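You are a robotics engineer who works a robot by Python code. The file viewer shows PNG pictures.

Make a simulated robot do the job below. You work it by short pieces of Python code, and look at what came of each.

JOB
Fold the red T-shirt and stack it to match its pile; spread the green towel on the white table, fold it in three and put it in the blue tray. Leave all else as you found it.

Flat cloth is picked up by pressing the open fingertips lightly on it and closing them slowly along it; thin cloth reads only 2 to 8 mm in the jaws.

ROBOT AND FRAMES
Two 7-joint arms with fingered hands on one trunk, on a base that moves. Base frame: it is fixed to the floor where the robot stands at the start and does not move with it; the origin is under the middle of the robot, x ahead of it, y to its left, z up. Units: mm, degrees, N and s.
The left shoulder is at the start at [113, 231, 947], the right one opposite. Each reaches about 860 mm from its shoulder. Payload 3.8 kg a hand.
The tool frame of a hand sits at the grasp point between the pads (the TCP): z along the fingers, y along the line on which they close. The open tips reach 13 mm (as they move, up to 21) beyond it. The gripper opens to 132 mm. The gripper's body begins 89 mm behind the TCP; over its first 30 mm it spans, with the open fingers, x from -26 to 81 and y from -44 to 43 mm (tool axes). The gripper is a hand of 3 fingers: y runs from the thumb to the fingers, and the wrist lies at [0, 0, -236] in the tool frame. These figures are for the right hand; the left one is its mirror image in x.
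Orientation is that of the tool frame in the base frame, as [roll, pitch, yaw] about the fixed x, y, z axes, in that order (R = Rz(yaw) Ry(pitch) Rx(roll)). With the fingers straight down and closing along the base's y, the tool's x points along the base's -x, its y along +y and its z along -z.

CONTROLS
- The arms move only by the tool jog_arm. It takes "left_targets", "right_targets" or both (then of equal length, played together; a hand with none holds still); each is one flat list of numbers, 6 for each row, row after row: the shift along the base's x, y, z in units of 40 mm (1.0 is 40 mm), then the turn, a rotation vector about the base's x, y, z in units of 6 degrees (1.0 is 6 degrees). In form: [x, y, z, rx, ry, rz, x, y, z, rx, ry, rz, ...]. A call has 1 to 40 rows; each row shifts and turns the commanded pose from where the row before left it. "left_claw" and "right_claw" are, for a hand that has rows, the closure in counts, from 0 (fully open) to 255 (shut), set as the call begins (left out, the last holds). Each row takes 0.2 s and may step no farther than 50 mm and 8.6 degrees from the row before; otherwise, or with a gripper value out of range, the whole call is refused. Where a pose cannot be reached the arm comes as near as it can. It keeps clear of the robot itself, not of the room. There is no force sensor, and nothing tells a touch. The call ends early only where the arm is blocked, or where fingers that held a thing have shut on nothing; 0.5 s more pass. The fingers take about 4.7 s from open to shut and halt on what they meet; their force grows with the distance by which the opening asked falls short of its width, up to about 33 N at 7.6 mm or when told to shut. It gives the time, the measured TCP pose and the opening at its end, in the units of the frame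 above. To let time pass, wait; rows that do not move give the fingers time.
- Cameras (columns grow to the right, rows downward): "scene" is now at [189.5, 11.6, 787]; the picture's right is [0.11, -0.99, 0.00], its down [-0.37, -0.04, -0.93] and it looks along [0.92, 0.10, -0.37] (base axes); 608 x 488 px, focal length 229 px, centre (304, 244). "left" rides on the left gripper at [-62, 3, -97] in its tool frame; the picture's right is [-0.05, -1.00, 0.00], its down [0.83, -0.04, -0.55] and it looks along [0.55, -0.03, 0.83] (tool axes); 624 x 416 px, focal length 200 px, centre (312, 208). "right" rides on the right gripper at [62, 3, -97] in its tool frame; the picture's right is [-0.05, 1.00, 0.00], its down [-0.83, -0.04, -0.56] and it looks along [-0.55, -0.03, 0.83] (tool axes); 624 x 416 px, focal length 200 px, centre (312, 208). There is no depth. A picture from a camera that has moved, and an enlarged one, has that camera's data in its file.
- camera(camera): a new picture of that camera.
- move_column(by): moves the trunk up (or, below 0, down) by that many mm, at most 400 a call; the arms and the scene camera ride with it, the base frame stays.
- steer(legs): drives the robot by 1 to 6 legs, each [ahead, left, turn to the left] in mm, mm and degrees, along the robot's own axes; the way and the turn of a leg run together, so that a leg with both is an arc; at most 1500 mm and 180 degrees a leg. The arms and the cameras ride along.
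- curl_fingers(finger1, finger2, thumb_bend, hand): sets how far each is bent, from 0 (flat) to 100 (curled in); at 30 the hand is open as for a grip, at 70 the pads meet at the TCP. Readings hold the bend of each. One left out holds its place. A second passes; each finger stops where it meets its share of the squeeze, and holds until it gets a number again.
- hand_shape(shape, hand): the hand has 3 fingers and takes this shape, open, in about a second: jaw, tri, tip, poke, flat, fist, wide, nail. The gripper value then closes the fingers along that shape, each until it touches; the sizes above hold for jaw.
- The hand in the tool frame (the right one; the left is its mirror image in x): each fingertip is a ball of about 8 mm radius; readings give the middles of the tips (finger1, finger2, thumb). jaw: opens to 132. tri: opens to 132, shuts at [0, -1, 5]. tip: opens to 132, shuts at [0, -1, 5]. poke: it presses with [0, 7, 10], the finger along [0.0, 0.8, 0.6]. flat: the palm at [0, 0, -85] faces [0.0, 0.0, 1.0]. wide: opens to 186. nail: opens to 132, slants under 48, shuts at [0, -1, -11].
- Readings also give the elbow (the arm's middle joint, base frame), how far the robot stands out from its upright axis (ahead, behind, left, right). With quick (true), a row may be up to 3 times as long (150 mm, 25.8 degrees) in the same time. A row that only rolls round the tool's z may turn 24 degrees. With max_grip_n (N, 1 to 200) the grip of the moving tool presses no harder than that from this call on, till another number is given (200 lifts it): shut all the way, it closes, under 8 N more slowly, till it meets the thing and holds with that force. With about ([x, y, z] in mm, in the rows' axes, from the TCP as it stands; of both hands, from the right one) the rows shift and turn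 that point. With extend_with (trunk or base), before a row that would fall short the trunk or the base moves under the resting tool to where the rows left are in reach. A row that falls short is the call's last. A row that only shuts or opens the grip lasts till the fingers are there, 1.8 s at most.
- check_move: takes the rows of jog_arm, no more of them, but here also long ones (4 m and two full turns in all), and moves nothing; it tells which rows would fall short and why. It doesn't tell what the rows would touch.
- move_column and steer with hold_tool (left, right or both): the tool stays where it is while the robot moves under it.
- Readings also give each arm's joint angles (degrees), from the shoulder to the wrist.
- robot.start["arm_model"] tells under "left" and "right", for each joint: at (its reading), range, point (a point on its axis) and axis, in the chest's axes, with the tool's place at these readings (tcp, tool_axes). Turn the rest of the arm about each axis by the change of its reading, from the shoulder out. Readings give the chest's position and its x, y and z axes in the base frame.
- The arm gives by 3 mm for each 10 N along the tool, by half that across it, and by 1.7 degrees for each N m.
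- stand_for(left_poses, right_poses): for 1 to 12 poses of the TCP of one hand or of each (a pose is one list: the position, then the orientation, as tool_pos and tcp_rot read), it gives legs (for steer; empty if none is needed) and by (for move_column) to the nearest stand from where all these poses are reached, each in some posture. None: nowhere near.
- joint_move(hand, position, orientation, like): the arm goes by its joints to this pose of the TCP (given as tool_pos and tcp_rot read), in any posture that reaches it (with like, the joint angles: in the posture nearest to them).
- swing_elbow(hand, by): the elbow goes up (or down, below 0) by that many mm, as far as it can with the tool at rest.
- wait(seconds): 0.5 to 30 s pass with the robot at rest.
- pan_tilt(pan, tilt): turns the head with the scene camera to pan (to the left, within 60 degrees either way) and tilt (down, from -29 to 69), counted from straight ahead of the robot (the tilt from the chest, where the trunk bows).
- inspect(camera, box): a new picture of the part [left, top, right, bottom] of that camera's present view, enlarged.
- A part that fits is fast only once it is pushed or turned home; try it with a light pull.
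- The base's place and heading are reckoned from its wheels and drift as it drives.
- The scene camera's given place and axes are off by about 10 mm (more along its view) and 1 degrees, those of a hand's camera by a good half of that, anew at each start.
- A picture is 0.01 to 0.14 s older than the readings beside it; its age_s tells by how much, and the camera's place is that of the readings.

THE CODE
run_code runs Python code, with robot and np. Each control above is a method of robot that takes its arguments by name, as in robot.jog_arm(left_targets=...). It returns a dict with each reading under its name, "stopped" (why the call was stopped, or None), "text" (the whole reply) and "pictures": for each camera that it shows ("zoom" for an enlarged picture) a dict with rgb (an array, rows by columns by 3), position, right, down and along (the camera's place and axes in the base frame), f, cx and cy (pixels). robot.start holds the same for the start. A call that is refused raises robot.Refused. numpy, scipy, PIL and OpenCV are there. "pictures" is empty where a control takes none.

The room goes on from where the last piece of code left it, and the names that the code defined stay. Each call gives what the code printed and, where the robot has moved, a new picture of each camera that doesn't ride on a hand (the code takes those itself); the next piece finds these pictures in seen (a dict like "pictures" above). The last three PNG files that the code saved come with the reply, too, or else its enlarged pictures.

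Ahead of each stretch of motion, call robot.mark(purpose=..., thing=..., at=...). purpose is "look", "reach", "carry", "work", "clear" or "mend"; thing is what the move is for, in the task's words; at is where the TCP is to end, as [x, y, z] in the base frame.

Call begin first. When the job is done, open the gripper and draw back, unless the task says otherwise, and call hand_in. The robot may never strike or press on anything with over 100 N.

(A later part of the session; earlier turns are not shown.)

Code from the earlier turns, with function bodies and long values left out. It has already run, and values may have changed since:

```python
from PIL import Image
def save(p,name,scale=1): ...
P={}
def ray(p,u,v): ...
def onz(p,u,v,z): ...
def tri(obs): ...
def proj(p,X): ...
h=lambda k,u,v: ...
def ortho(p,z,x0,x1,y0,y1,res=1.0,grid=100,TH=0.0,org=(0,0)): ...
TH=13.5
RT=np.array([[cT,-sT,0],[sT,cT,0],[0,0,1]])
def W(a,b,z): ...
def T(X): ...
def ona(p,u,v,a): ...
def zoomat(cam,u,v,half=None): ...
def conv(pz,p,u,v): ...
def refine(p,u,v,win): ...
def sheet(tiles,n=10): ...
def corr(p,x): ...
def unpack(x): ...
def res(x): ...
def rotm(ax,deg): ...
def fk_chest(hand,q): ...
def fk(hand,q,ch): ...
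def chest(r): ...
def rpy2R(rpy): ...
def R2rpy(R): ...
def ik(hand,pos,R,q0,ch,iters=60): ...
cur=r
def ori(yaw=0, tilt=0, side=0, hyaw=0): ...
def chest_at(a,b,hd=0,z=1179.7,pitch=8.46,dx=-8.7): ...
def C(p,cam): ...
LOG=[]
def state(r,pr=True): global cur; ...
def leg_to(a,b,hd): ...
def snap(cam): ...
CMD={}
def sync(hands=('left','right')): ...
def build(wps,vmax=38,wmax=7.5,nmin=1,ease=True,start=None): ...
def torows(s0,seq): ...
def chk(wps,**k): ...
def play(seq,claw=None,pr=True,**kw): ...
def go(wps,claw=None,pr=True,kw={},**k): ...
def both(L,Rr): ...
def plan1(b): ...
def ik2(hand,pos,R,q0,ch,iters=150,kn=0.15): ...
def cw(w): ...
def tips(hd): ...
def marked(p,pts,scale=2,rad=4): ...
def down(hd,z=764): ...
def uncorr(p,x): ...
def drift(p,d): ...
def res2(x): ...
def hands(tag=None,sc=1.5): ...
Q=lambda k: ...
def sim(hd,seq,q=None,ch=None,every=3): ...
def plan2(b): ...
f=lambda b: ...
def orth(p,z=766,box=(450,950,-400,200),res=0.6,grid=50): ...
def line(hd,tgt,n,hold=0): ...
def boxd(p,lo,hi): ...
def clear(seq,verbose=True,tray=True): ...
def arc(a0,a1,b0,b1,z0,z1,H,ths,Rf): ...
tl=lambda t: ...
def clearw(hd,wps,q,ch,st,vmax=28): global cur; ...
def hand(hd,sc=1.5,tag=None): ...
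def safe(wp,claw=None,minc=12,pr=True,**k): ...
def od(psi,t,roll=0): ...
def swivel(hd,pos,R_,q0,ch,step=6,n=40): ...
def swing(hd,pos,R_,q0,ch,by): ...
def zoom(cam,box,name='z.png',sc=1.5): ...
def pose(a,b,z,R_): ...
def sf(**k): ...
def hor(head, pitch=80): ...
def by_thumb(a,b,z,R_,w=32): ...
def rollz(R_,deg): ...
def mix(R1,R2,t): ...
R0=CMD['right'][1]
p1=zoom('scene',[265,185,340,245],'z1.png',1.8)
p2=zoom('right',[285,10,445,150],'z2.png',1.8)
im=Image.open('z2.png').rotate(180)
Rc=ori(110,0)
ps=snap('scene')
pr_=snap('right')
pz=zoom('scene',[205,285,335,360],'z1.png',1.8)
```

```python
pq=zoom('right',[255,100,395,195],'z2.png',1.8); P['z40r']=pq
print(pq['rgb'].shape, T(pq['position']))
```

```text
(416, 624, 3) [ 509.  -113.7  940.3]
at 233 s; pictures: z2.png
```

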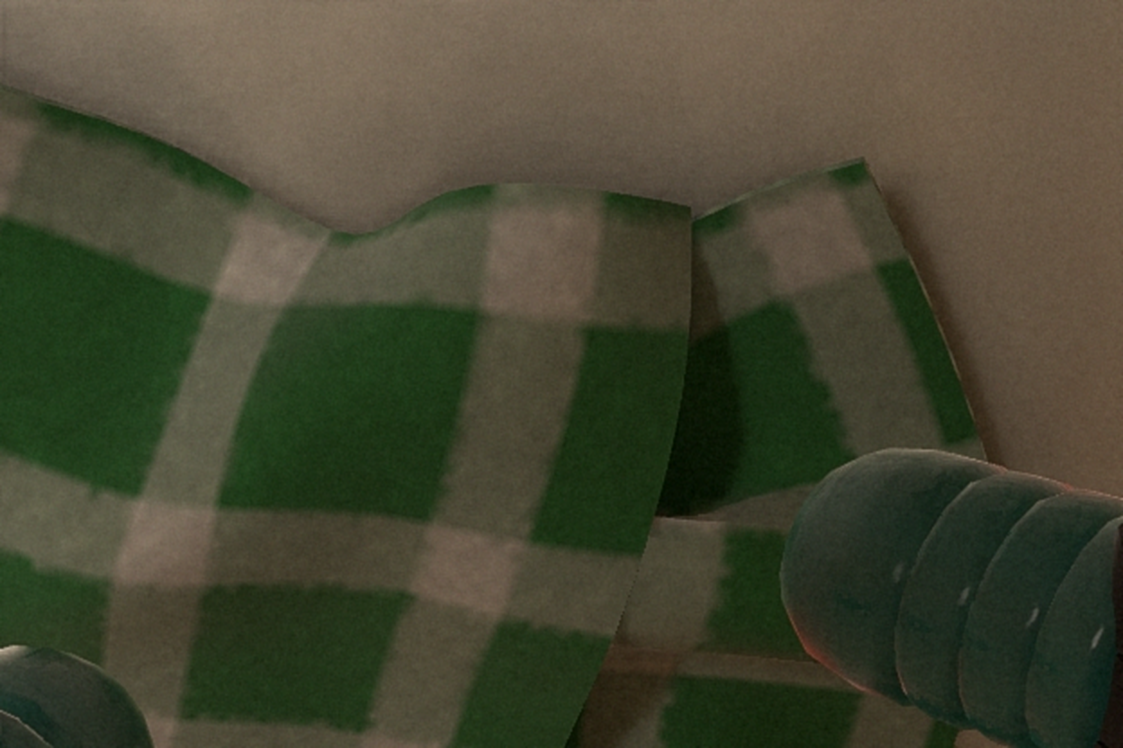

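```python
A=P['z40'];B=P['z40r']
pts={'C4':((373,601),(691,207)),'C3':((265,650),(863,159)),
'top11':((465,520),(545,255)),'top12':((473,335),(468,565)),'top21':((643,490),(268,262)),'top22':((665,290),(163,548)),
'edge_s2a':((360,372),(643,555)),'edge_s2b':((368,325),(615,637)),'edge_s1':((360,512),(690,328)),
'bot11':((290,598),(810,235)),'crest':((357,402),(655,517)),'crest2':((305,403),(722,528))}
for k,(u,v) in pts.items():
    x,e=tri([(A,u[0]/1.8,u[1]/1.8),(B,v[0]/1.8,v[1]/1.8)]); print(k,T(x),e)
```

```text
C4 [536.6 -79.6 767.1] [0.1, 0.1]
C3 [526.7 -65.6 770.7] [0.3, 0.3]
top11 [543.3 -93.7 777.4] [0.1, 0.1]
top12 [575.4 -91.5 781.3] [0.2, 0.2]
top21 [ 554.3 -120.1  768.6] [0.0, 0.0]
top22 [ 581.3 -123.2  785.2] [0.2, 0.2]
edge_s2a [569.5 -73.6 779.7] [0.1, 0.1]
edge_s2b [580.2 -72.8 778.3] [0.0, 0.0]
edge_s1 [546.1 -76.9 775.8] [0.1, 0.1]
bot11 [534.9 -67.6 770.9] [0.2, 0.2]
crest [566.2 -73.1 776.3] [0.0, 0.0]
crest2 [564.7 -65.7 778.2] [0.4, 0.4]
at 233 s; pictures: none, as the robot has not moved
```

```python
print(cur['right_fingertips'])
Rc=od(115,10)
def tcp_for_thumb(th,R_,w,zt=4.5): return W(*th)-R_@np.array([0,-(w/2+9),zt])
th=(559,-116,772)
p0=tcp_for_thumb(th,Rc,41); print(T(p0))
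sq=build({'right':[(*(T(p0)+[0,0,25]),Rc),(*T(p0),Rc)]},vmax=22)
play(sq)
print([T(t) for t in tips('right')])
pq=zoom('right',[230,100,410,260],'z2.png',1.6)
pz=zoom('scene',[205,285,335,360],'z1.png',1.6)
```

```text
[[11.8, 29.2, 4.7], [-12.3, 29.4, 5.5], [0.6, -30.1, 3.7]]
[547.1 -90.4 781.6]
t 234.4 stopped None base [179.7, -108.9, 13.4] baseT [ 149.3 -147.8] trunk [-477.0, 4.0] out [760.0, 280.0, 370.0, 320.0]
  left [882.2  18.  795.7] z [ 0.69  0.   -0.72] y [0.72 0.   0.69] w 0.0 q [ 73.  29. -76.  48.  42. -38.  59.] elb [ 471.9  149.  1072.9]
  right [547.6 -90.5 781. ] z [-0.07  0.15 -0.99] y [-0.42  0.89  0.17] w 41.1 q [ 85.  23. -91.  84.  87. -62. -37.] elb [ 492.  -396.8 1120.9]
  err {'right': (array([ 0.5, -0.1, -0.6]), 0.3)}
  NOTE ["right joints allow a turn about the tool's z of: [210.0, -130.0]"]
[array([524.3, -68.8, 781.4]), array([546. , -58.2, 780.6]), array([ 559.4, -117.1,  772.2])]
at 235 s; pictures: scene, z2.png, z1.png
```

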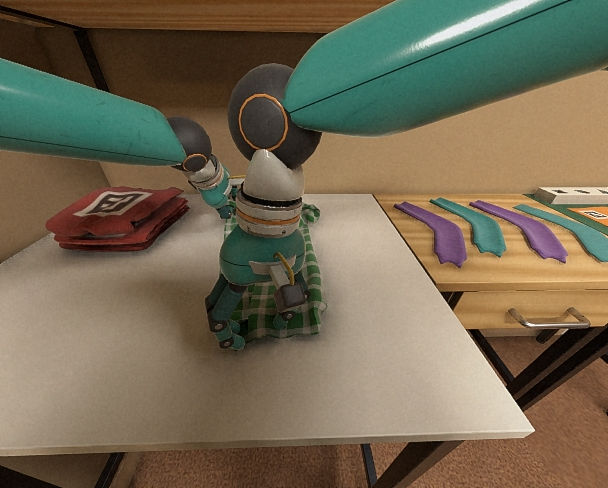

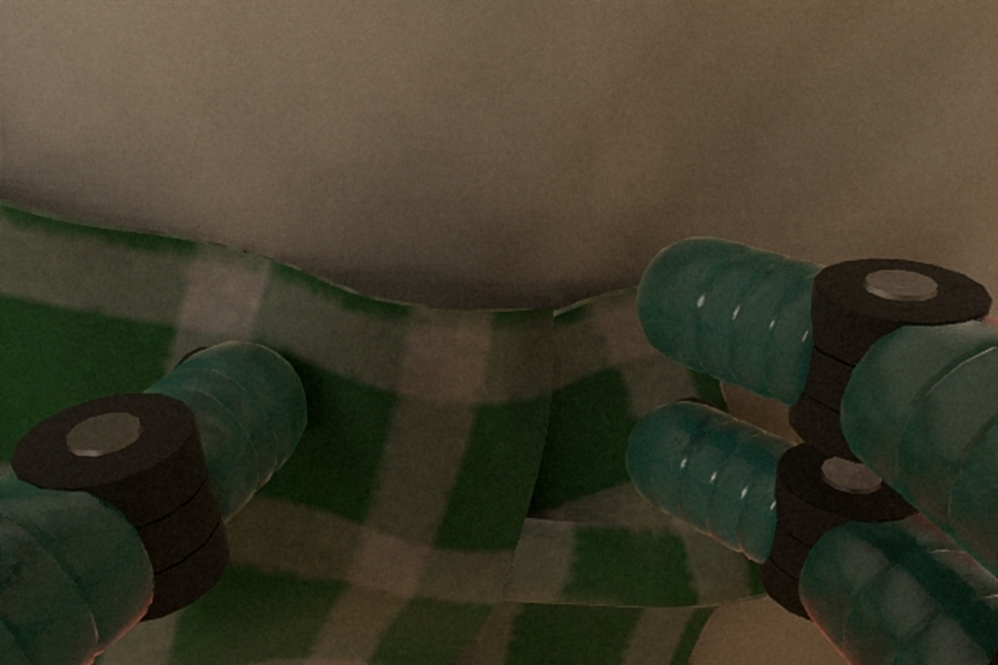

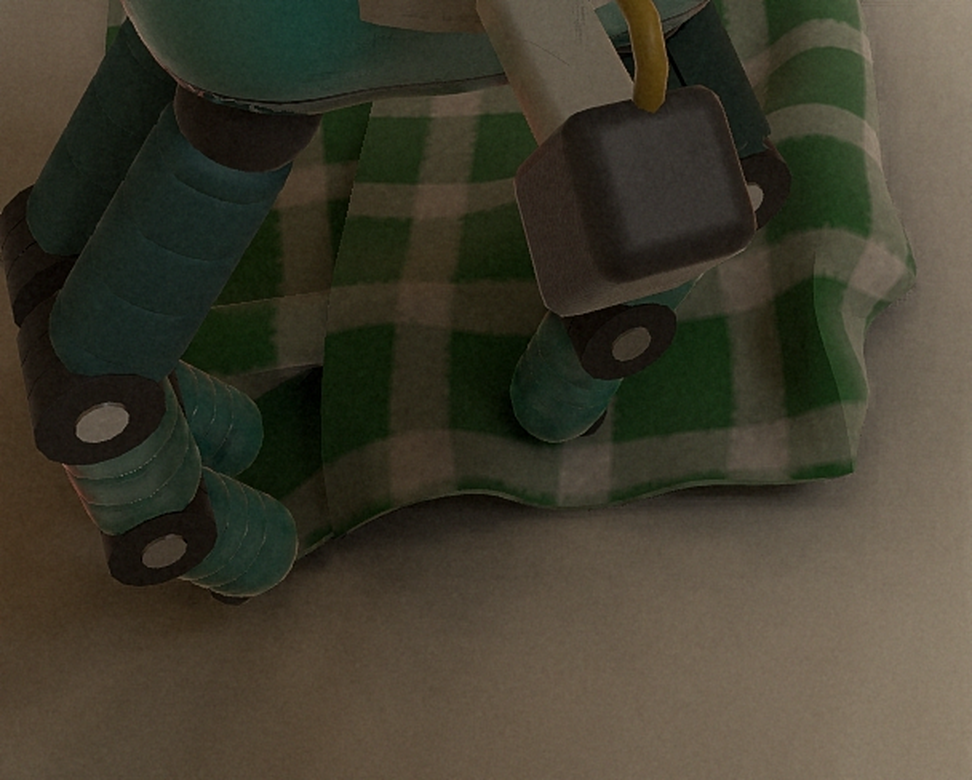

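```python
A=pz;B=pq
pts={'C4':((330,535),(553,310)),'edge_s1':((324,478),(550,392)),'edge_s2a':((324,337),(518,550)),'edge_s2b':((329,291),(503,600)),
'top11':((422,465),(447,355)),'top12':((421,312),(393,567)),'top21':((586,472),(225,292)),'crest':((322,366),(524,518))}
for k,(u,v) in pts.items():
    x,e=tri([(A,u[0]/1.6,u[1]/1.6),(B,v[0]/1.6,v[1]/1.6)]); print(k,T(x),e)
```

```text
C4 [538.1 -78.9 764.2] [0.2, 0.2]
edge_s1 [548.5 -75.8 766.9] [0.9, 0.9]
edge_s2a [570.2 -73.8 777.6] [0.4, 0.4]
edge_s2b [577.6 -74.  781.2] [0.1, 0.1]
top11 [544.6 -94.9 774.8] [0.1, 0.1]
top12 [578.  -90.5 775.9] [1.2, 1.2]
top21 [ 547.8 -123.   767.1] [0.0, 0.0]
crest [566.6 -73.5 774.1] [0.5, 0.5]
at 235 s; pictures: none, as the robot has not moved
```

```python
n=8
sq=[]
for i in range(n):
    f=min(1,(i+1)/6.5); R_=od(115,10-3.5*min(1,(i+1)/3))
    sq.append((tcp_for_thumb((559,-116,771.5),R_,41*(1-f)),R_))
sq+= [sq[-1]]*2
play({'right':sq},claw={'right':255},max_grip_n=12)
print(cur['right_fingertips'])
robot.mark(purpose='work',thing='green towel',at=W(550,-280,800).tolist())
p=T(CMD['right'][0])
go({'right':[(p[0]-2,p[1]-12,p[2]+38)]},vmax=14,ease=False)
pq=zoom('right',[200,80,440,280],'z2.png',1.6)
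pz=zoom('scene',[195,265,345,365],'z1.png',1.6)
```

```text
t 236.9 stopped None base [179.7, -108.9, 13.4] baseT [ 149.3 -147.8] trunk [-477.0, 4.0] out [760.0, 280.0, 370.0, 320.0]
  left [881.6  17.9 794.7] z [ 0.69  0.   -0.72] y [0.72 0.   0.69] w 0.0 q [ 73.  29. -76.  47.  42. -38.  58.] elb [ 471.4  148.  1073.2]
  right [ 556.8 -108.9  777.5] z [-0.05  0.11 -0.99] y [-0.42  0.9   0.12] w 0.0 q [ 86.  23. -93.  84.  86. -62. -37.] elb [ 493.3 -399.1 1128.1]
  err {'right': (array([ 1.3, -0.5,  0.5]), 0.2)}
  NOTE ["right joints allow a turn about the tool's z of: [210.0, -130.0]"]
[[11.9, 3.3, 4.8], [-12.4, 5.2, 6.7], [0.0, -6.7, 5.0]]
t 237.9 stopped None base [179.7, -108.9, 13.4] baseT [ 149.3 -147.8] trunk [-477.0, 4.0] out [760.0, 280.0, 370.0, 340.0]
  left [882.1  18.  795.7] z [ 0.69  0.   -0.72] y [0.72 0.   0.69] w 0.0 q [ 73.  29. -76.  47.  42. -38.  58.] elb [ 471.4  148.  1073.2]
  right [ 553.6 -121.4  814.8] z [-0.05  0.1  -0.99] y [-0.42  0.9   0.12] w 0.0 q [ 89.  28. -91.  90.  88. -65. -35.] elb [ 495.9 -418.4 1150.9]
  err {'right': (array([ 0.2, -1. , -0.2]), 0.2)}
  NOTE ["right joints allow a turn about the tool's z of: [210.0, -130.0]"]
at 238 s; pictures: scene, z2.png, z1.png
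```

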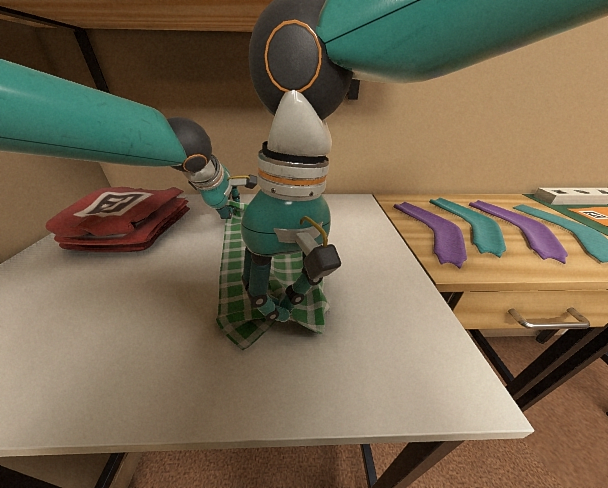

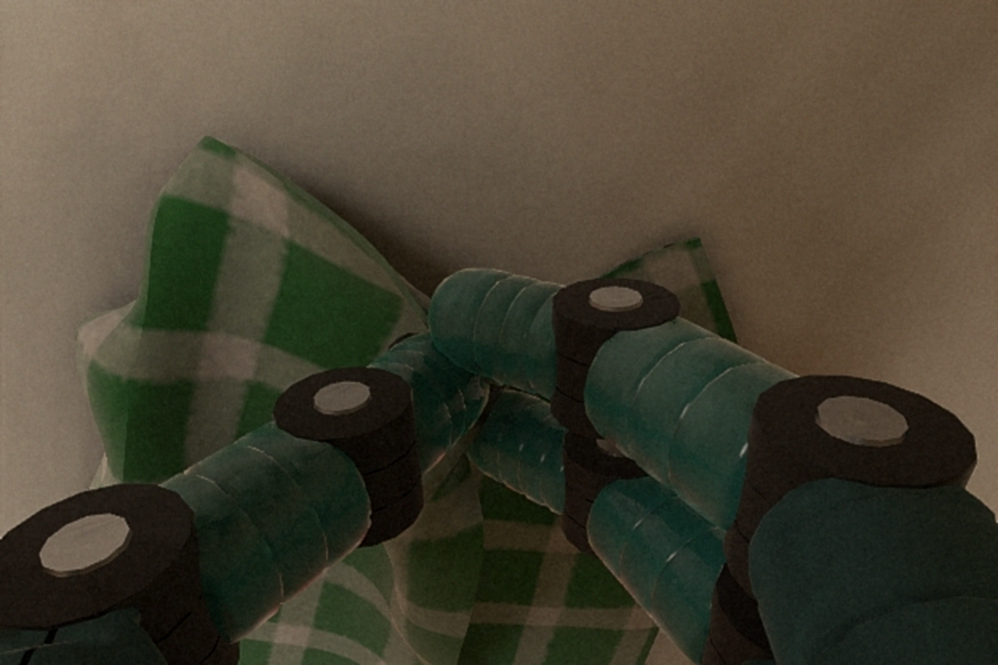

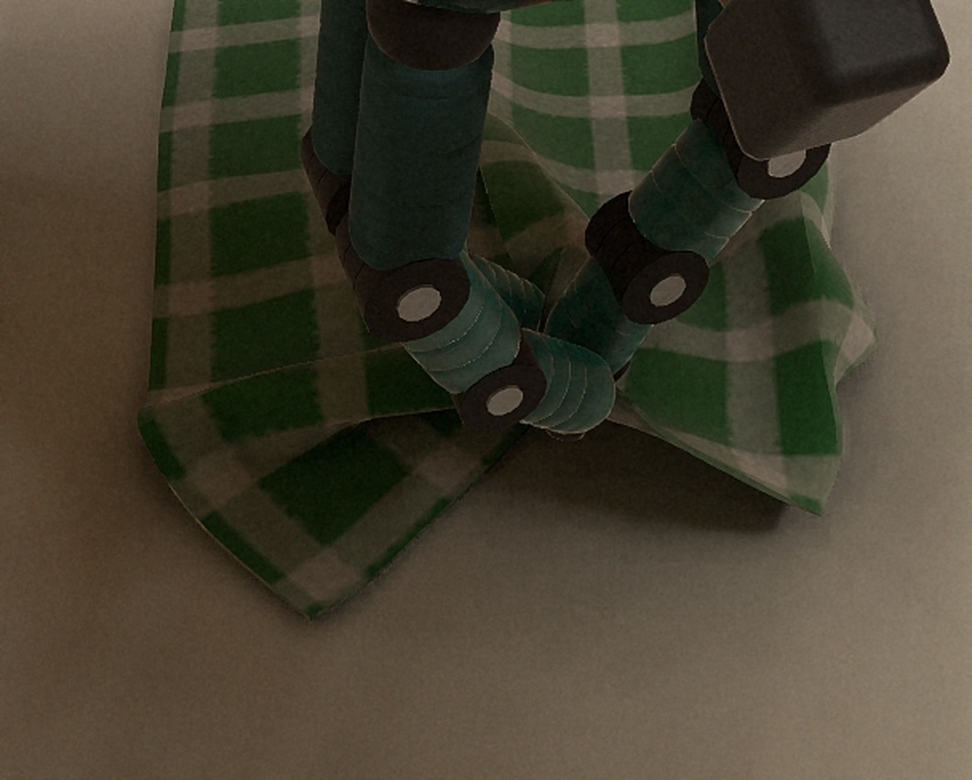

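```python
safe({'right':[(555,-185,852,od(100,4)),(552,-245,835,od(80,2)),(550,-268,805,ori(65,0))]},vmax=24)
ps=snap('scene'); P['s41']=ps
orth(ps,766,box=(450,1000,-400,150),res=0.55).save('o.png')
pz=zoom('scene',[200,180,430,370],'z.png',1.7)
pq=zoom('right',[200,80,440,280],'z2.png',1.2)
print(cur['right_fingertips'])
```

```text
right ikerr 0.2 {'shelf': (178, 2, 'wrist'), 'lwall': (477, 0, 'finger'), 'bwall': (421, 0, 'wrist'), 'table': (69, 9, 'finger')} end q [ 86.  48. -95. 106.  80. -66.  13.] elb [ 467.6 -525.8 1168.7]
10 rows: every row is in reach
right fingertips at the last pose, as now bent (base frame): [[587.0, -128.0, 800.0], [611.0, -130.0, 797.0], [597.0, -140.0, 799.0]]
t 244.2 stopped None base [179.7, -108.9, 13.4] baseT [ 149.3 -147.8] trunk [-477.0, 4.0] out [760.0, 280.0, 370.0, 450.0]
  left [882.1  18.  795.7] z [ 0.69  0.   -0.72] y [0.72 0.   0.69] w 0.0 q [ 73.  29. -76.  48.  42. -38.  59.] elb [ 472.1  150.1 1073. ]
  right [ 550.9 -268.7  804.5] z [ 0. -0. -1.] y [ 0.42  0.91 -0.  ] w 0.0 q [ 86.  48. -96. 106.  80. -66.  14.] elb [ 468.5 -524.9 1170.1]
  err {'right': (array([ 0.9, -0.7, -0.5]), 0.3)}
  NOTE ["right joints allow a turn about the tool's z of: [160.0, -180.0]"]
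[[11.9, 0.3, 3.8], [-12.4, 5.2, 6.7], [-0.2, -6.1, 4.6]]
at 245 s; pictures: scene, o.png, z.png, z2.png
```

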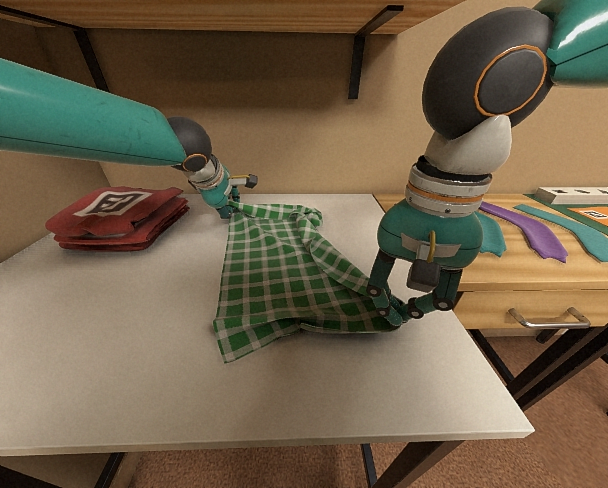

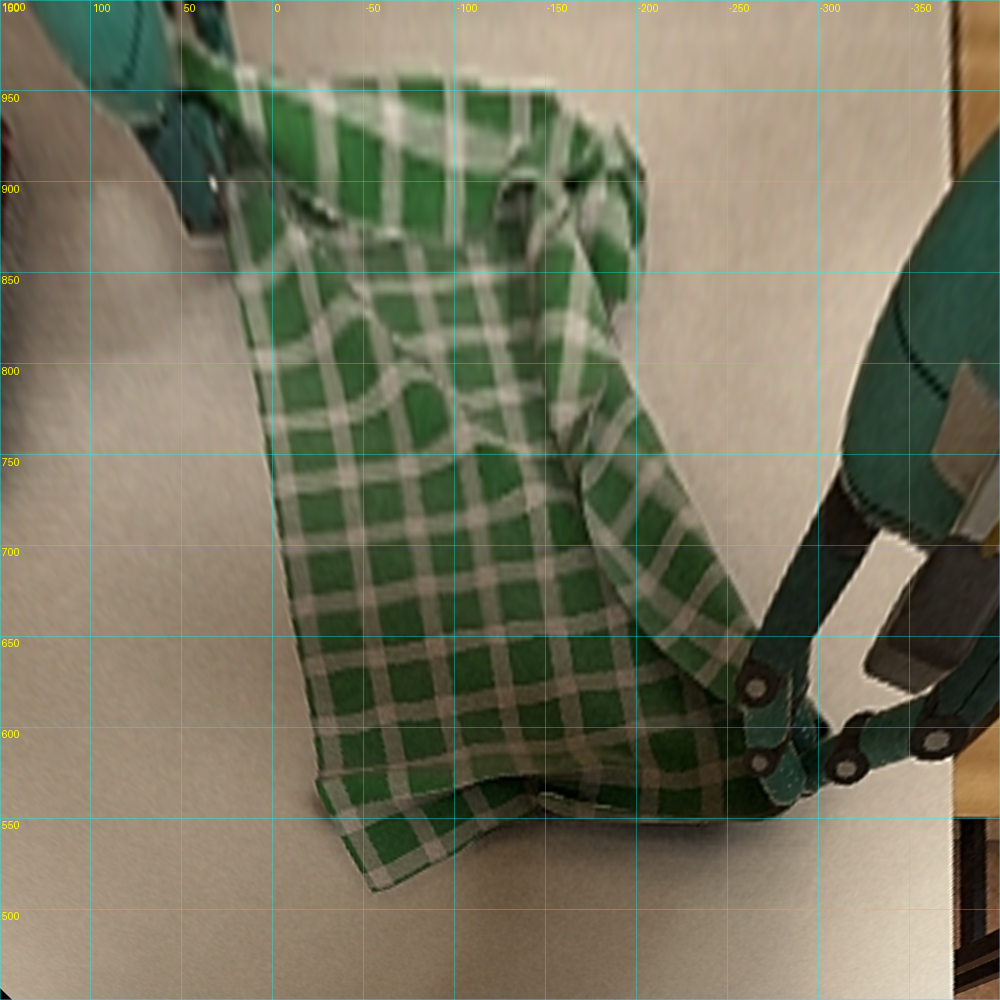

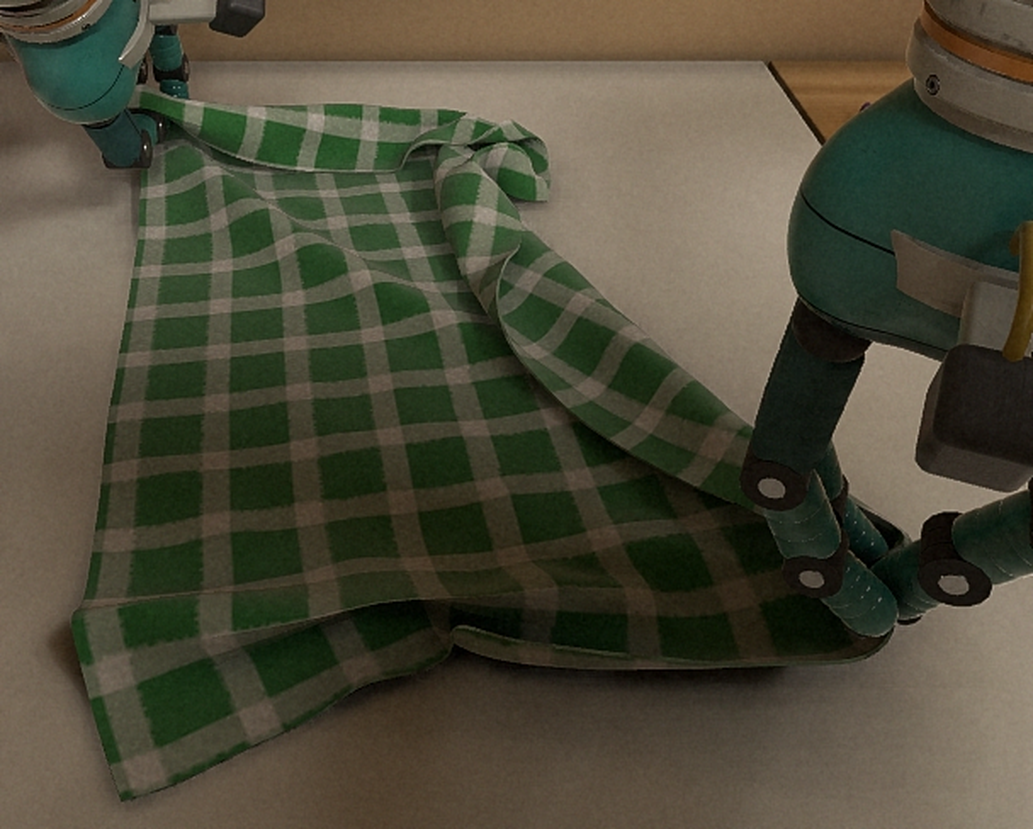

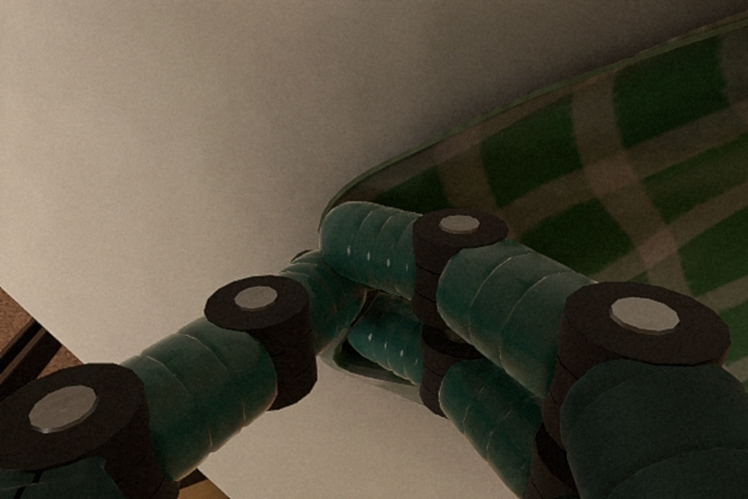

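```python
for r in LOG[-22:-7]:
    s='t %.1f base %s h%.0f '%(r['time'],T([*r['robot x, y, heading'][:2],0])[:2],r['robot x, y, heading'][2]-TH)
    for hd in ('left','right'):
        R_=RT.T@rpy2R(r[hd+'_tcp_rot'])
        s+='\n    %s %s z%s y%s q%s e%s'%(hd[0],T(r[hd+'_tool_pos']),R_[:,2].round(2),R_[:,1].round(2),np.round(r[hd+'_joint angles']),T(r[hd+'_elbow']))
    print(s)
print([ (j['range']) for j in robot.start['arm_model']['left']['joints']] if 'joints' in robot.start['arm_model']['left'] else robot.start['arm_model']['left'].keys())
```

```text
t 180.8 base [ 149.3 -147.8] h-0 
    l [ 590.1  -19.5 1074.2] z[ 0.52 -0.83 -0.21] y[ 0.85  0.53 -0.  ] q[ 29.   4.  24. 129.  68. -95.  59.] e[299.7 113.2 884.8]
    r [ 640.8 -210.1 1269.5] z[ 0.42 -0.   -0.91] y[-0.89  0.17 -0.42] q[ 126.   49.  -70.   87.   98.  -98. -103.] e[ 431.3 -469.8 1382. ]
t 183.7 base [ 149.3 -147.8] h-0 
    l [ 634.9 -169.6 1108.6] z[ 0.61 -0.78 -0.17] y[0.79 0.62 0.  ] q[ 36.  -9.   1. 126.  37. -82.  67.] e[321.2  22.7 904. ]
    r [ 640.8 -209.9 1269.4] z[ 0.42 -0.   -0.91] y[-0.89  0.17 -0.42] q[ 126.   49.  -70.   87.   98.  -98. -103.] e[ 432.3 -470.  1382. ]
t 187.4 base [ 149.3 -147.8] h-0 
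    l [ 669.3 -169.1 1074.6] z[ 0.6  -0.78 -0.17] y[0.79 0.61 0.  ] q[ 35.  -8.   3. 117.  40. -75.  61.] e[318.8  29.4 901.1]
    r [ 640.7 -210.2 1269.5] z[ 0.42 -0.   -0.91] y[-0.89  0.17 -0.42] q[ 126.   49.  -70.   87.   98.  -98. -103.] e[ 432.3 -470.  1382. ]
t 190.3 base [ 149.3 -147.8] h-0 
    l [ 673.4 -194.8 1076.3] z[ 0.6  -0.78 -0.17] y[0.79 0.61 0.  ] q[ 36. -10.   0. 115.  37. -73.  61.] e[321.5  15.6 905. ]
    r [ 640.6 -210.2 1269.5] z[ 0.42 -0.   -0.91] y[-0.89  0.17 -0.42] q[ 126.   49.  -70.   87.   98.  -98. -103.] e[ 432.3 -470.  1382. ]
t 195.0 base [ 149.3 -147.8] h-0 
    l [ 680.2 -192.1 1112.4] z[ 0.61 -0.78 -0.18] y[0.79 0.62 0.  ] q[ 42.  -9.   2. 115.  36. -77.  65.] e[349.1  14.9 923. ]
    r [ 640.8 -210.1 1269.5] z[ 0.42 -0.   -0.91] y[-0.89  0.17 -0.42] q[ 126.   49.  -70.   87.   98.  -98. -103.] e[ 431.3 -469.7 1381.9]
t 199.1 base [ 149.3 -147.8] h-0 
    l [ 670.8 -112.2 1092.6] z[ 0.83 -0.53 -0.18] y[ 0.37  0.77 -0.52] q[ 31.  -9.  -2. 129.  18. -74. 107.] e[299.3  25.8 892. ]
    r [ 650.3 -140.3 1269.8] z[ 0.43 -0.   -0.9 ] y[-0.89  0.17 -0.42] q[ 128.   37.  -72.   76.   96.  -98. -102.] e[ 442.5 -401.3 1385.1]
t 202.2 base [ 149.3 -147.8] h-0 
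    l [ 676.2  -70.2 1092. ] z[ 0.85 -0.5  -0.17] y[ 0.35  0.78 -0.52] q[ 31.  -6.   4. 130.  22. -75. 106.] e[301.7  44.8 889.1]
    r [ 650.4 -140.3 1269.3] z[ 0.42  0.   -0.91] y[-0.89  0.17 -0.42] q[ 128.   37.  -72.   76.   96.  -98. -102.] e[ 443.4 -401.6 1384.9]
t 206.8 base [ 149.3 -147.8] h-0 
    l [ 694.1  -74.8 1109.6] z[ 0.87 -0.46 -0.18] y[0.47 0.88 0.  ] q[ 35.   7.  -4. 127.  19. -71.  90.] e[335.8 105.6 903.9]
    r [ 650.5 -140.3 1269.3] z[ 0.42 -0.   -0.91] y[-0.89  0.17 -0.42] q[ 128.   37.  -71.   76.   96.  -98. -102.] e[ 443.4 -401.6 1384.9]
t 210.3 base [ 149.3 -147.8] h-0 
    l [ 677.2  -40.7 1109.8] z[ 0.98 -0.14 -0.17] y[0.14 0.99 0.  ] q[ 32.  -2. -10. 133. -12. -77.  98.] e[310.2  55.1 891.9]
    r [ 652.3  -91.7 1269.7] z[ 0.42 -0.   -0.91] y[-0.89  0.17 -0.42] q[ 130.   28.  -72.   66.   95.  -98. -103.] e[ 443.1 -352.1 1384.3]
t 214.3 base [ 149.3 -147.8] h-0 
    l [ 625.8  -16.6 1195.3] z[ 0.53 -0.22 -0.82] y[0.85 0.14 0.51] q[  80.   48.  -20.  115.   72. -113.   72.] e[ 459.4  243.5 1178.1]
    r [ 625.8 -184.1 1194.7] z[ 0.47  0.18 -0.86] y[-0.83  0.43 -0.36] q[116.  54. -69. 106.  92. -83. -77.] e[ 439.9 -511.  1340. ]
t 215.3 base [ 149.3 -147.8] h-0 
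    l [ 625.9  -16.6 1195.4] z[ 0.53 -0.22 -0.82] y[0.85 0.14 0.51] q[  80.   48.  -20.  115.   72. -113.   72.] e[ 459.5  243.5 1177. ]
    r [ 625.6 -184.3 1194.4] z[ 0.47  0.18 -0.87] y[-0.83  0.43 -0.36] q[116.  54. -69. 106.  92. -83. -77.] e[ 439.9 -511.  1340. ]
t 218.9 base [ 149.2 -147.8] h-0 
    l [ 482.3   12.  1195.2] z[ 0.29  0.   -0.96] y[0.96 0.01 0.29] q[ 108.   70.  -50.  127.  112. -105.   86.] e[ 390.4  294.  1325. ]
    r [ 481.6 -153.1 1194.2] z[ 0.27  0.2  -0.94] y[-0.3   0.95  0.12] q[124.  54. -67. 118. 110. -84. -11.] e[ 422.7 -497.4 1378.1]
t 220.1 base [ 149.3 -147.8] h-0 
    l [ 482.4   11.7 1195.1] z[ 0.29  0.   -0.96] y[0.96 0.   0.29] q[ 108.   70.  -50.  126.  112. -105.   86.] e[ 390.4  294.  1325. ]
    r [ 482.4 -153.2 1193.9] z[ 0.27  0.2  -0.94] y[-0.29  0.95  0.12] q[124.  54. -67. 118. 110. -84. -10.] e[ 422.5 -497.3 1379. ]
t 226.8 base [ 149.3 -147.8] h-0 
    l [882.2  18.3 795.6] z[ 0.69  0.   -0.72] y[0.72 0.   0.69] q[ 73.  29. -76.  48.  42. -38.  58.] e[ 471.9  149.  1072.9]
    r [ 882.3 -146.4  800. ] z[ 0.69  0.2  -0.69] y[-0.22  0.97  0.06] q[ 81.   6. -88.  23.  65. -25. -47.] e[ 470.2 -315.7 1076.8]
t 226.8 base [ 149.3 -147.8] h-0 
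    l [882.2  18.3 795.6] z[ 0.69  0.   -0.72] y[0.72 0.   0.69] q[ 73.  29. -76.  48.  42. -38.  58.] e[ 471.9  149.  1072.9]
    r [ 882.3 -146.4  800. ] z[ 0.69  0.2  -0.69] y[-0.22  0.97  0.06] q[ 81.   6. -88.  23.  65. -25. -47.] e[ 470.2 -315.7 1076.8]
dict_keys(['at', 'range', 'point', 'axis', 'slides', 'tcp', 'tool_axes'])
at 245 s; pictures: none, as the robot has not moved
```

```python
robot.mark(purpose='reach',thing='green towel',at=W(525,-73,774).tolist())
RL=CMD['left'][1]
play({'left':line('left',(884,18,796),4)},claw={'left':cw(44)},max_grip_n=12,pr=False)
Rl=ori(28,0)
safe({'left':[(850,18,850,RL),(690,-20,875,mix(RL,Rl,0.55)),(524,-73,815,Rl)]},vmax=40)
ps=snap('scene'); P['s42']=ps
pl=snap('left'); P['l42']=pl
sheet_=Image.new('RGB',(1500,1000))
orth(ps,766,box=(450,1000,-400,150),res=0.55).save('o.png')
orth(pl,765,box=(460,640,-170,20),res=0.22,grid=20).save('o2.png')
save(pl,'h.png',1.5)
print([T(t) for t in tips('left')])
```

```text
NOTE ["left joints allow a turn about the tool's z of: [260.0, -200.0]"]
left ikerr 0.2 {'shelf': (90, 3, 'wrist'), 'lwall': (110, 7, 'fore0.0'), 'bwall': (140, 0, 'finger'), 'table': (36, 0, 'finger')} end q [ 67.  40. -70. 109.  68. -88. 109.] elb [ 449.4  216.  1070.6]
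13 rows: every row is in reach
left fingertips at the last pose, as now bent (base frame): [[558.0, 62.0, 809.0], [542.0, 80.0, 810.0], [504.0, 30.0, 811.0]]
t 249.7 stopped None base [179.7, -108.9, 13.4] baseT [ 149.3 -147.8] trunk [-477.0, 4.0] out [450.0, 280.0, 420.0, 450.0]
  left [524.1 -74.2 815.5] z [-0. -0. -1.] y [ 0.88  0.47 -0.  ] w 43.2 q [ 69.  40. -71. 109.  69. -87. 109.] elb [ 451.9  215.4 1078. ]
  right [ 550.8 -268.9  804.5] z [ 0. -0. -1.] y [ 0.42  0.91 -0.  ] w 0.0 q [ 86.  47. -96. 106.  80. -65.  13.] elb [ 468.5 -524.9 1170.1]
  err {'left': (array([ 0.1, -1.2,  0.5]), 0.3)}
  NOTE ["left joints allow a turn about the tool's z of: [280.0, -80.0]"]
[array([556.7, -71. , 809.5]), array([544.3, -49.7, 810.8]), array([496.5, -89.3, 811.4])]
at 250 s; pictures: scene, o.png, o2.png, h.png
```

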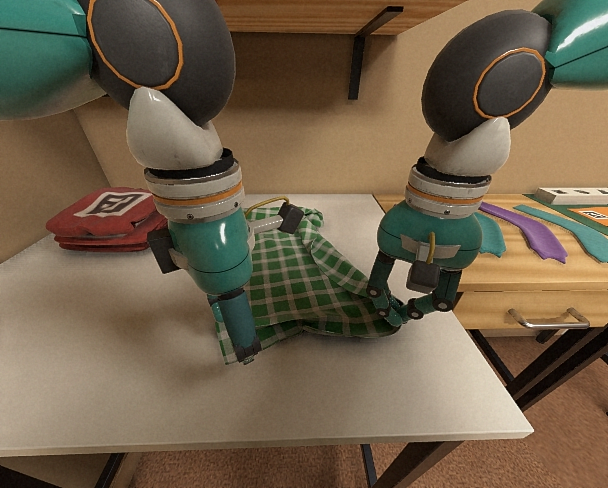

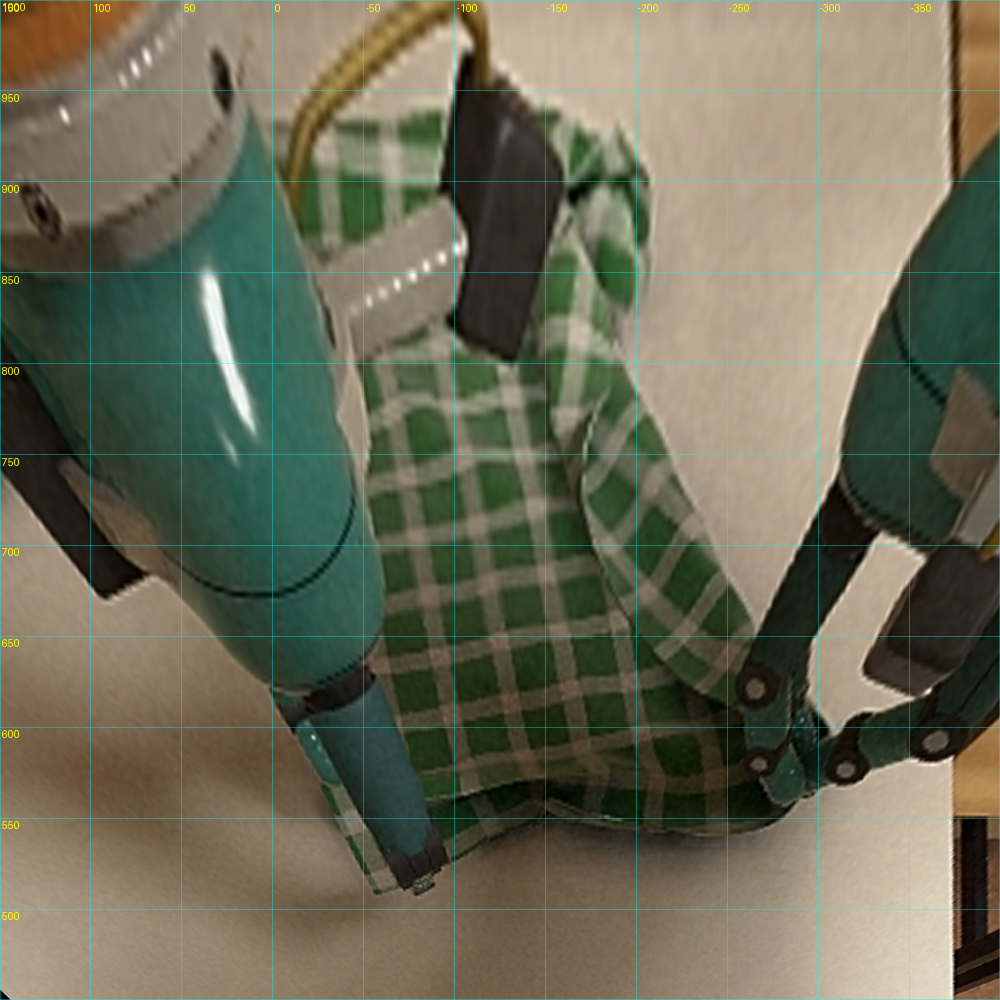

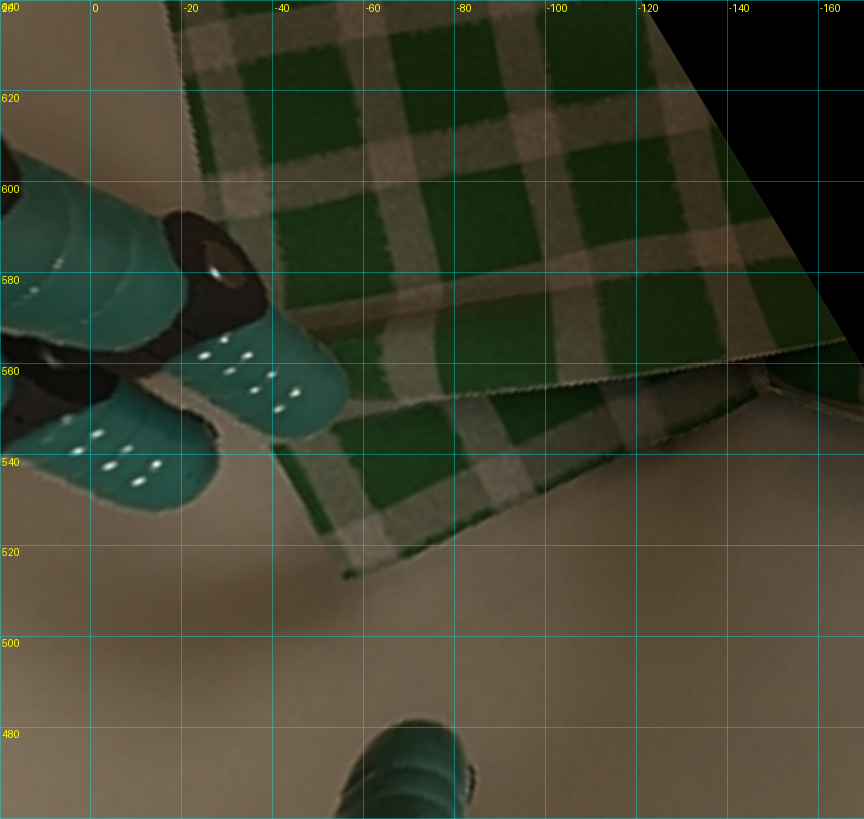

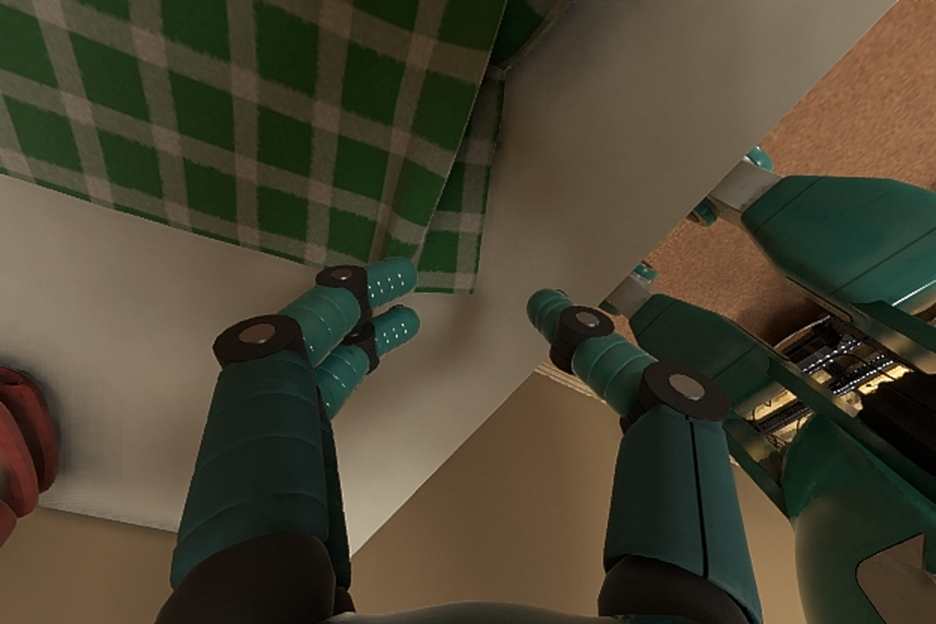

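```python
go({'left':[(516,-78,786),(523,-74.5,780),(524,-74,774)]},claw={'left':cw(32)},vmax=14,ease=False,pr=False)
r=play({'left':line('left',(538,-66.5,773.5),6,hold=3)},claw={'left':255},max_grip_n=12)
print(cur['left_fingertips'])
robot.mark(purpose='work',thing='green towel',at=W(482,15,1195).tolist())
go({'left':[(538,-52,806,ori(18,0))]},vmax=14,ease=False)
hands('43')
print(cur['left_fingertips'],cur['right_fingertips'])
```

```text
NOTE ["left joints allow a turn about the tool's z of: [290.0, -90.0]"]
t 253.2 stopped None base [179.7, -108.9, 13.4] baseT [ 149.3 -147.8] trunk [-477.0, 4.0] out [450.0, 280.0, 420.0, 450.0]
  left [539.2 -67.1 774.8] z [-0. -0. -1.] y [ 0.88  0.47 -0.  ] w 0.0 q [ 66.  39. -73. 103.  66. -83. 104.] elb [ 445.3  214.  1059.8]
  right [ 550.6 -268.9  804.4] z [ 0. -0. -1.] y [ 0.42  0.91 -0.  ] w 0.0 q [ 86.  47. -96. 106.  80. -65.  13.] elb [ 468.5 -524.9 1170.1]
  err {'left': (array([ 1.2, -0.6,  1.3]), 0.3)}
  NOTE ["left joints allow a turn about the tool's z of: [280.0, -90.0]"]
[[-11.4, 5.2, 5.1], [11.8, 3.5, 5.6], [0.5, -6.6, 3.8]]
t 254.2 stopped None base [179.7, -108.9, 13.4] baseT [ 149.3 -147.8] trunk [-477.0, 4.0] out [450.0, 280.0, 440.0, 450.0]
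  left [538.3 -52.7 805.9] z [ 0. -0. -1.] y [ 0.95  0.31 -0.  ] w 0.0 q [ 68.  43. -72. 107.  69. -84.  96.] elb [ 445.9  229.2 1081.9]
  right [ 550.9 -268.6  804.9] z [ 0. -0. -1.] y [ 0.42  0.91 -0.  ] w 0.0 q [ 86.  47. -96. 106.  80. -65.  13.] elb [ 468.5 -524.9 1170.1]
  err {'left': (array([ 0.3, -0.7, -0.1]), 0.3)}
  NOTE ["left joints allow a turn about the tool's z of: [270.0, -90.0]"]
[[-11.4, 5.2, 5.1], [11.4, 2.8, 4.3], [-0.1, -5.5, 4.1]] [[11.9, 0.3, 3.8], [-12.4, 5.2, 6.7], [-0.2, -6.1, 4.6]]
at 254 s; pictures: scene, h.png
```

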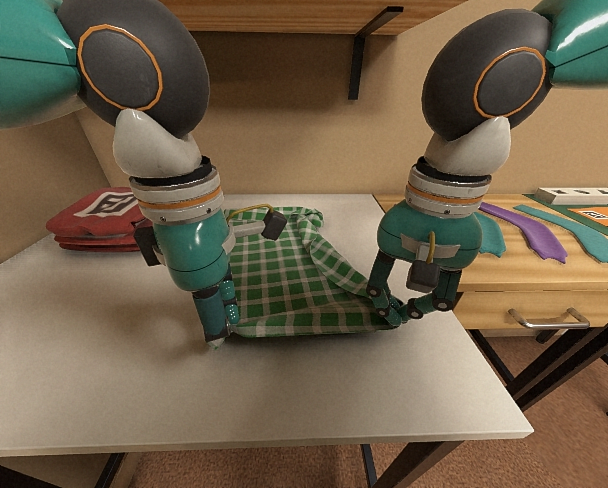

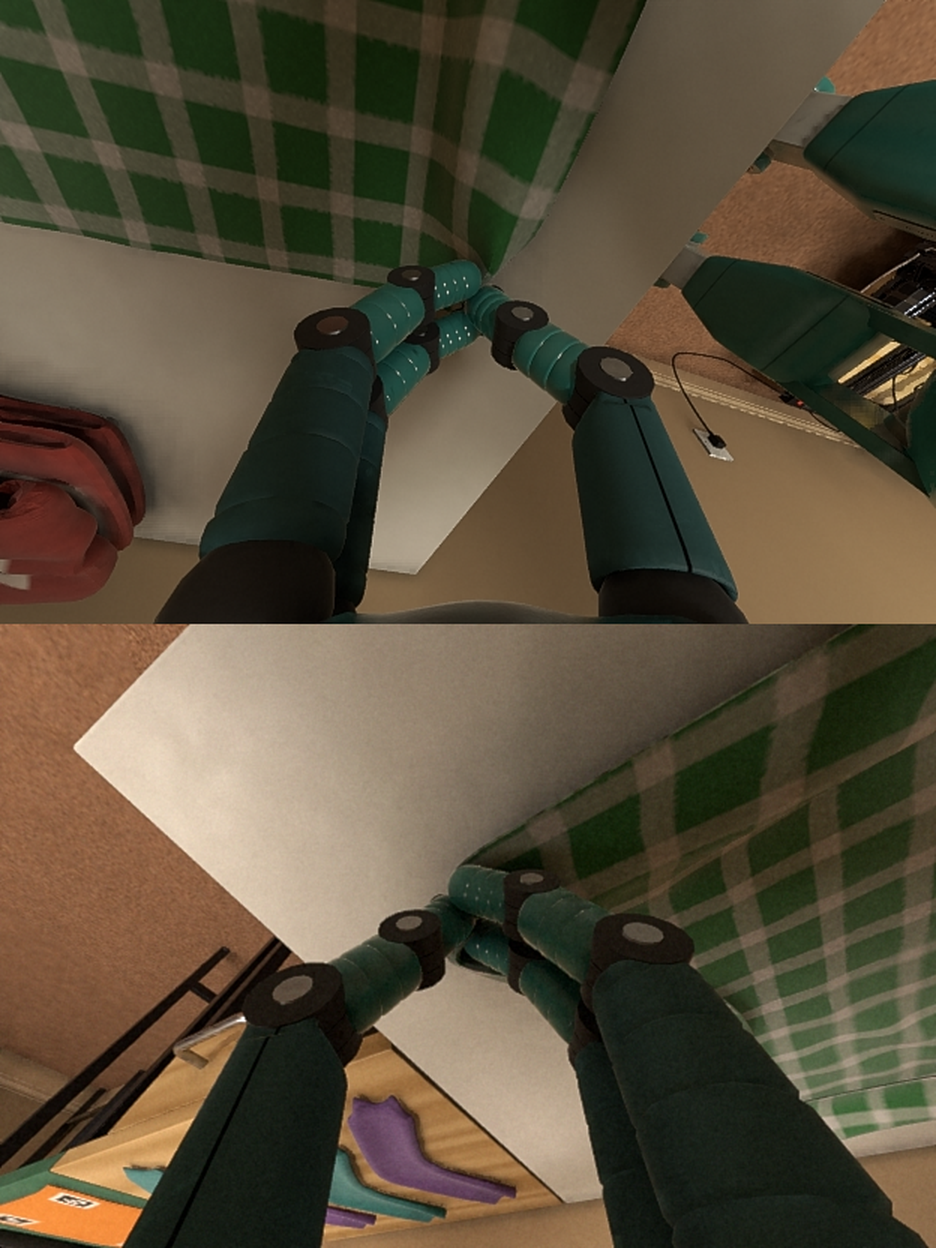

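```python
wp={'left':[(545,-22,950,ori(10,8)),(530,-3,1090,ori(4,15)),(495,8,1205,ori(0,18))],
    'right':[(550,-246,950,ori(40,8)),(530,-230,1090,ori(25,15)),(495,-220,1205,ori(18,18))]}
sq=build(wp,vmax=30); o=clear(sq); c=chk(wp,vmax=30)
for hd in sq: sim(hd,sq[hd],every=3)
pz=zoom('scene',[190,270,430,380],'z.png',1.7)
```

```text
left ikerr 0.2 {'shelf': (195, 8, 'finger'), 'lwall': (52, 15, 'fore0.0'), 'bwall': (434, 4, 'finger'), 'table': (80, 0, 'finger')} end q [ 108.   68.  -48.  124.  110. -107.   85.] elb [ 399.5  286.  1321.7]
right ikerr 0.2 {'shelf': (196, 1, 'wrist'), 'lwall': (546, 15, 'cam'), 'bwall': (437, 0, 'wrist'), 'table': (79, 0, 'finger')} end q [127.  58. -70. 118. 112. -94.  72.] elb [ 403.8 -516.2 1391.2]
16 rows: every row is in reach
left fingertips at the last pose, as now bent (base frame): [[489.0, 113.0, 1201.0], [482.0, 136.0, 1201.0], [477.0, 122.0, 1199.0]]
right fingertips at the last pose, as now bent (base frame): [[530.0, -88.0, 1200.0], [546.0, -106.0, 1200.0], [530.0, -102.0, 1198.0]]
   left 0 [538.6 -49.4 815.9] err 0 [ 69.  44. -72. 109.  70. -85.  95.] elb [ 446.5  233.5 1087.6] wr [ 536.1  -49.6 1052.2]
   left 3 [542.8 -31.6 893.5] err 0 [ 74.  51. -67. 117.  75. -90.  94.] elb [ 446.2  256.9 1133.6] wr [ 522.7  -32.2 1129. ]
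   left 6 [544.8 -17.8 978.5] err 0 [ 81.  57. -61. 123.  82. -94.  91.] elb [ 441.8  272.7 1183.4] wr [ 506.   -18.1 1211.8]
   left 9 [ 534.6   -5.6 1064.1] err 0 [ 89.  62. -54. 127.  91. -99.  89.] elb [ 431.3  283.3 1233.2] wr [ 478.5   -5.8 1293.7]
   left 12 [ 515.6    2.3 1147.6] err 0 [  99.   66.  -49.  126.  102. -104.   87.] elb [ 416.6  285.6 1284.2] wr [ 448.4    2.2 1374.3]
   left 15 [ 495.    8. 1205.] err 0 [ 108.   68.  -48.  124.  110. -107.   85.] elb [ 399.5  286.  1321.7] wr [ 421.7    8.  1429.8]
   right 0 [ 550.4 -266.2  815. ] err 0 [ 87.  48. -95. 107.  81. -66.  16.] elb [ 467.7 -526.5 1176. ] wr [ 548.  -266.9 1051.2]
   right 3 [ 551.3 -253.4  893.2] err 0 [ 94.  52. -90. 115.  83. -71.  34.] elb [ 464.4 -531.9 1220.4] wr [ 531.2 -255.3 1128.7]
   right 6 [ 548.2 -242.6  978.6] err 0 [102.  55. -85. 120.  89. -77.  50.] elb [ 456.2 -531.9 1269. ] wr [ 509.5 -243.3 1211.7]
   right 9 [ 535.3 -232.3 1064.1] err 0 [111.  57. -79. 122.  96. -83.  62.] elb [ 441.4 -528.6 1317.5] wr [ 479.3 -233.  1293.7]
   right 12 [ 514.9 -225.2 1147.6] err 0 [121.  58. -74. 121. 106. -89.  68.] elb [ 420.7 -523.1 1362. ] wr [ 447.8 -225.5 1374.2]
   right 15 [ 495. -220. 1205.] err 0 [127.  58. -70. 118. 112. -94.  72.] elb [ 403.8 -516.2 1391.2] wr [ 421.8 -220.2 1429.7]
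at 254 s; pictures: scene, z.png
```

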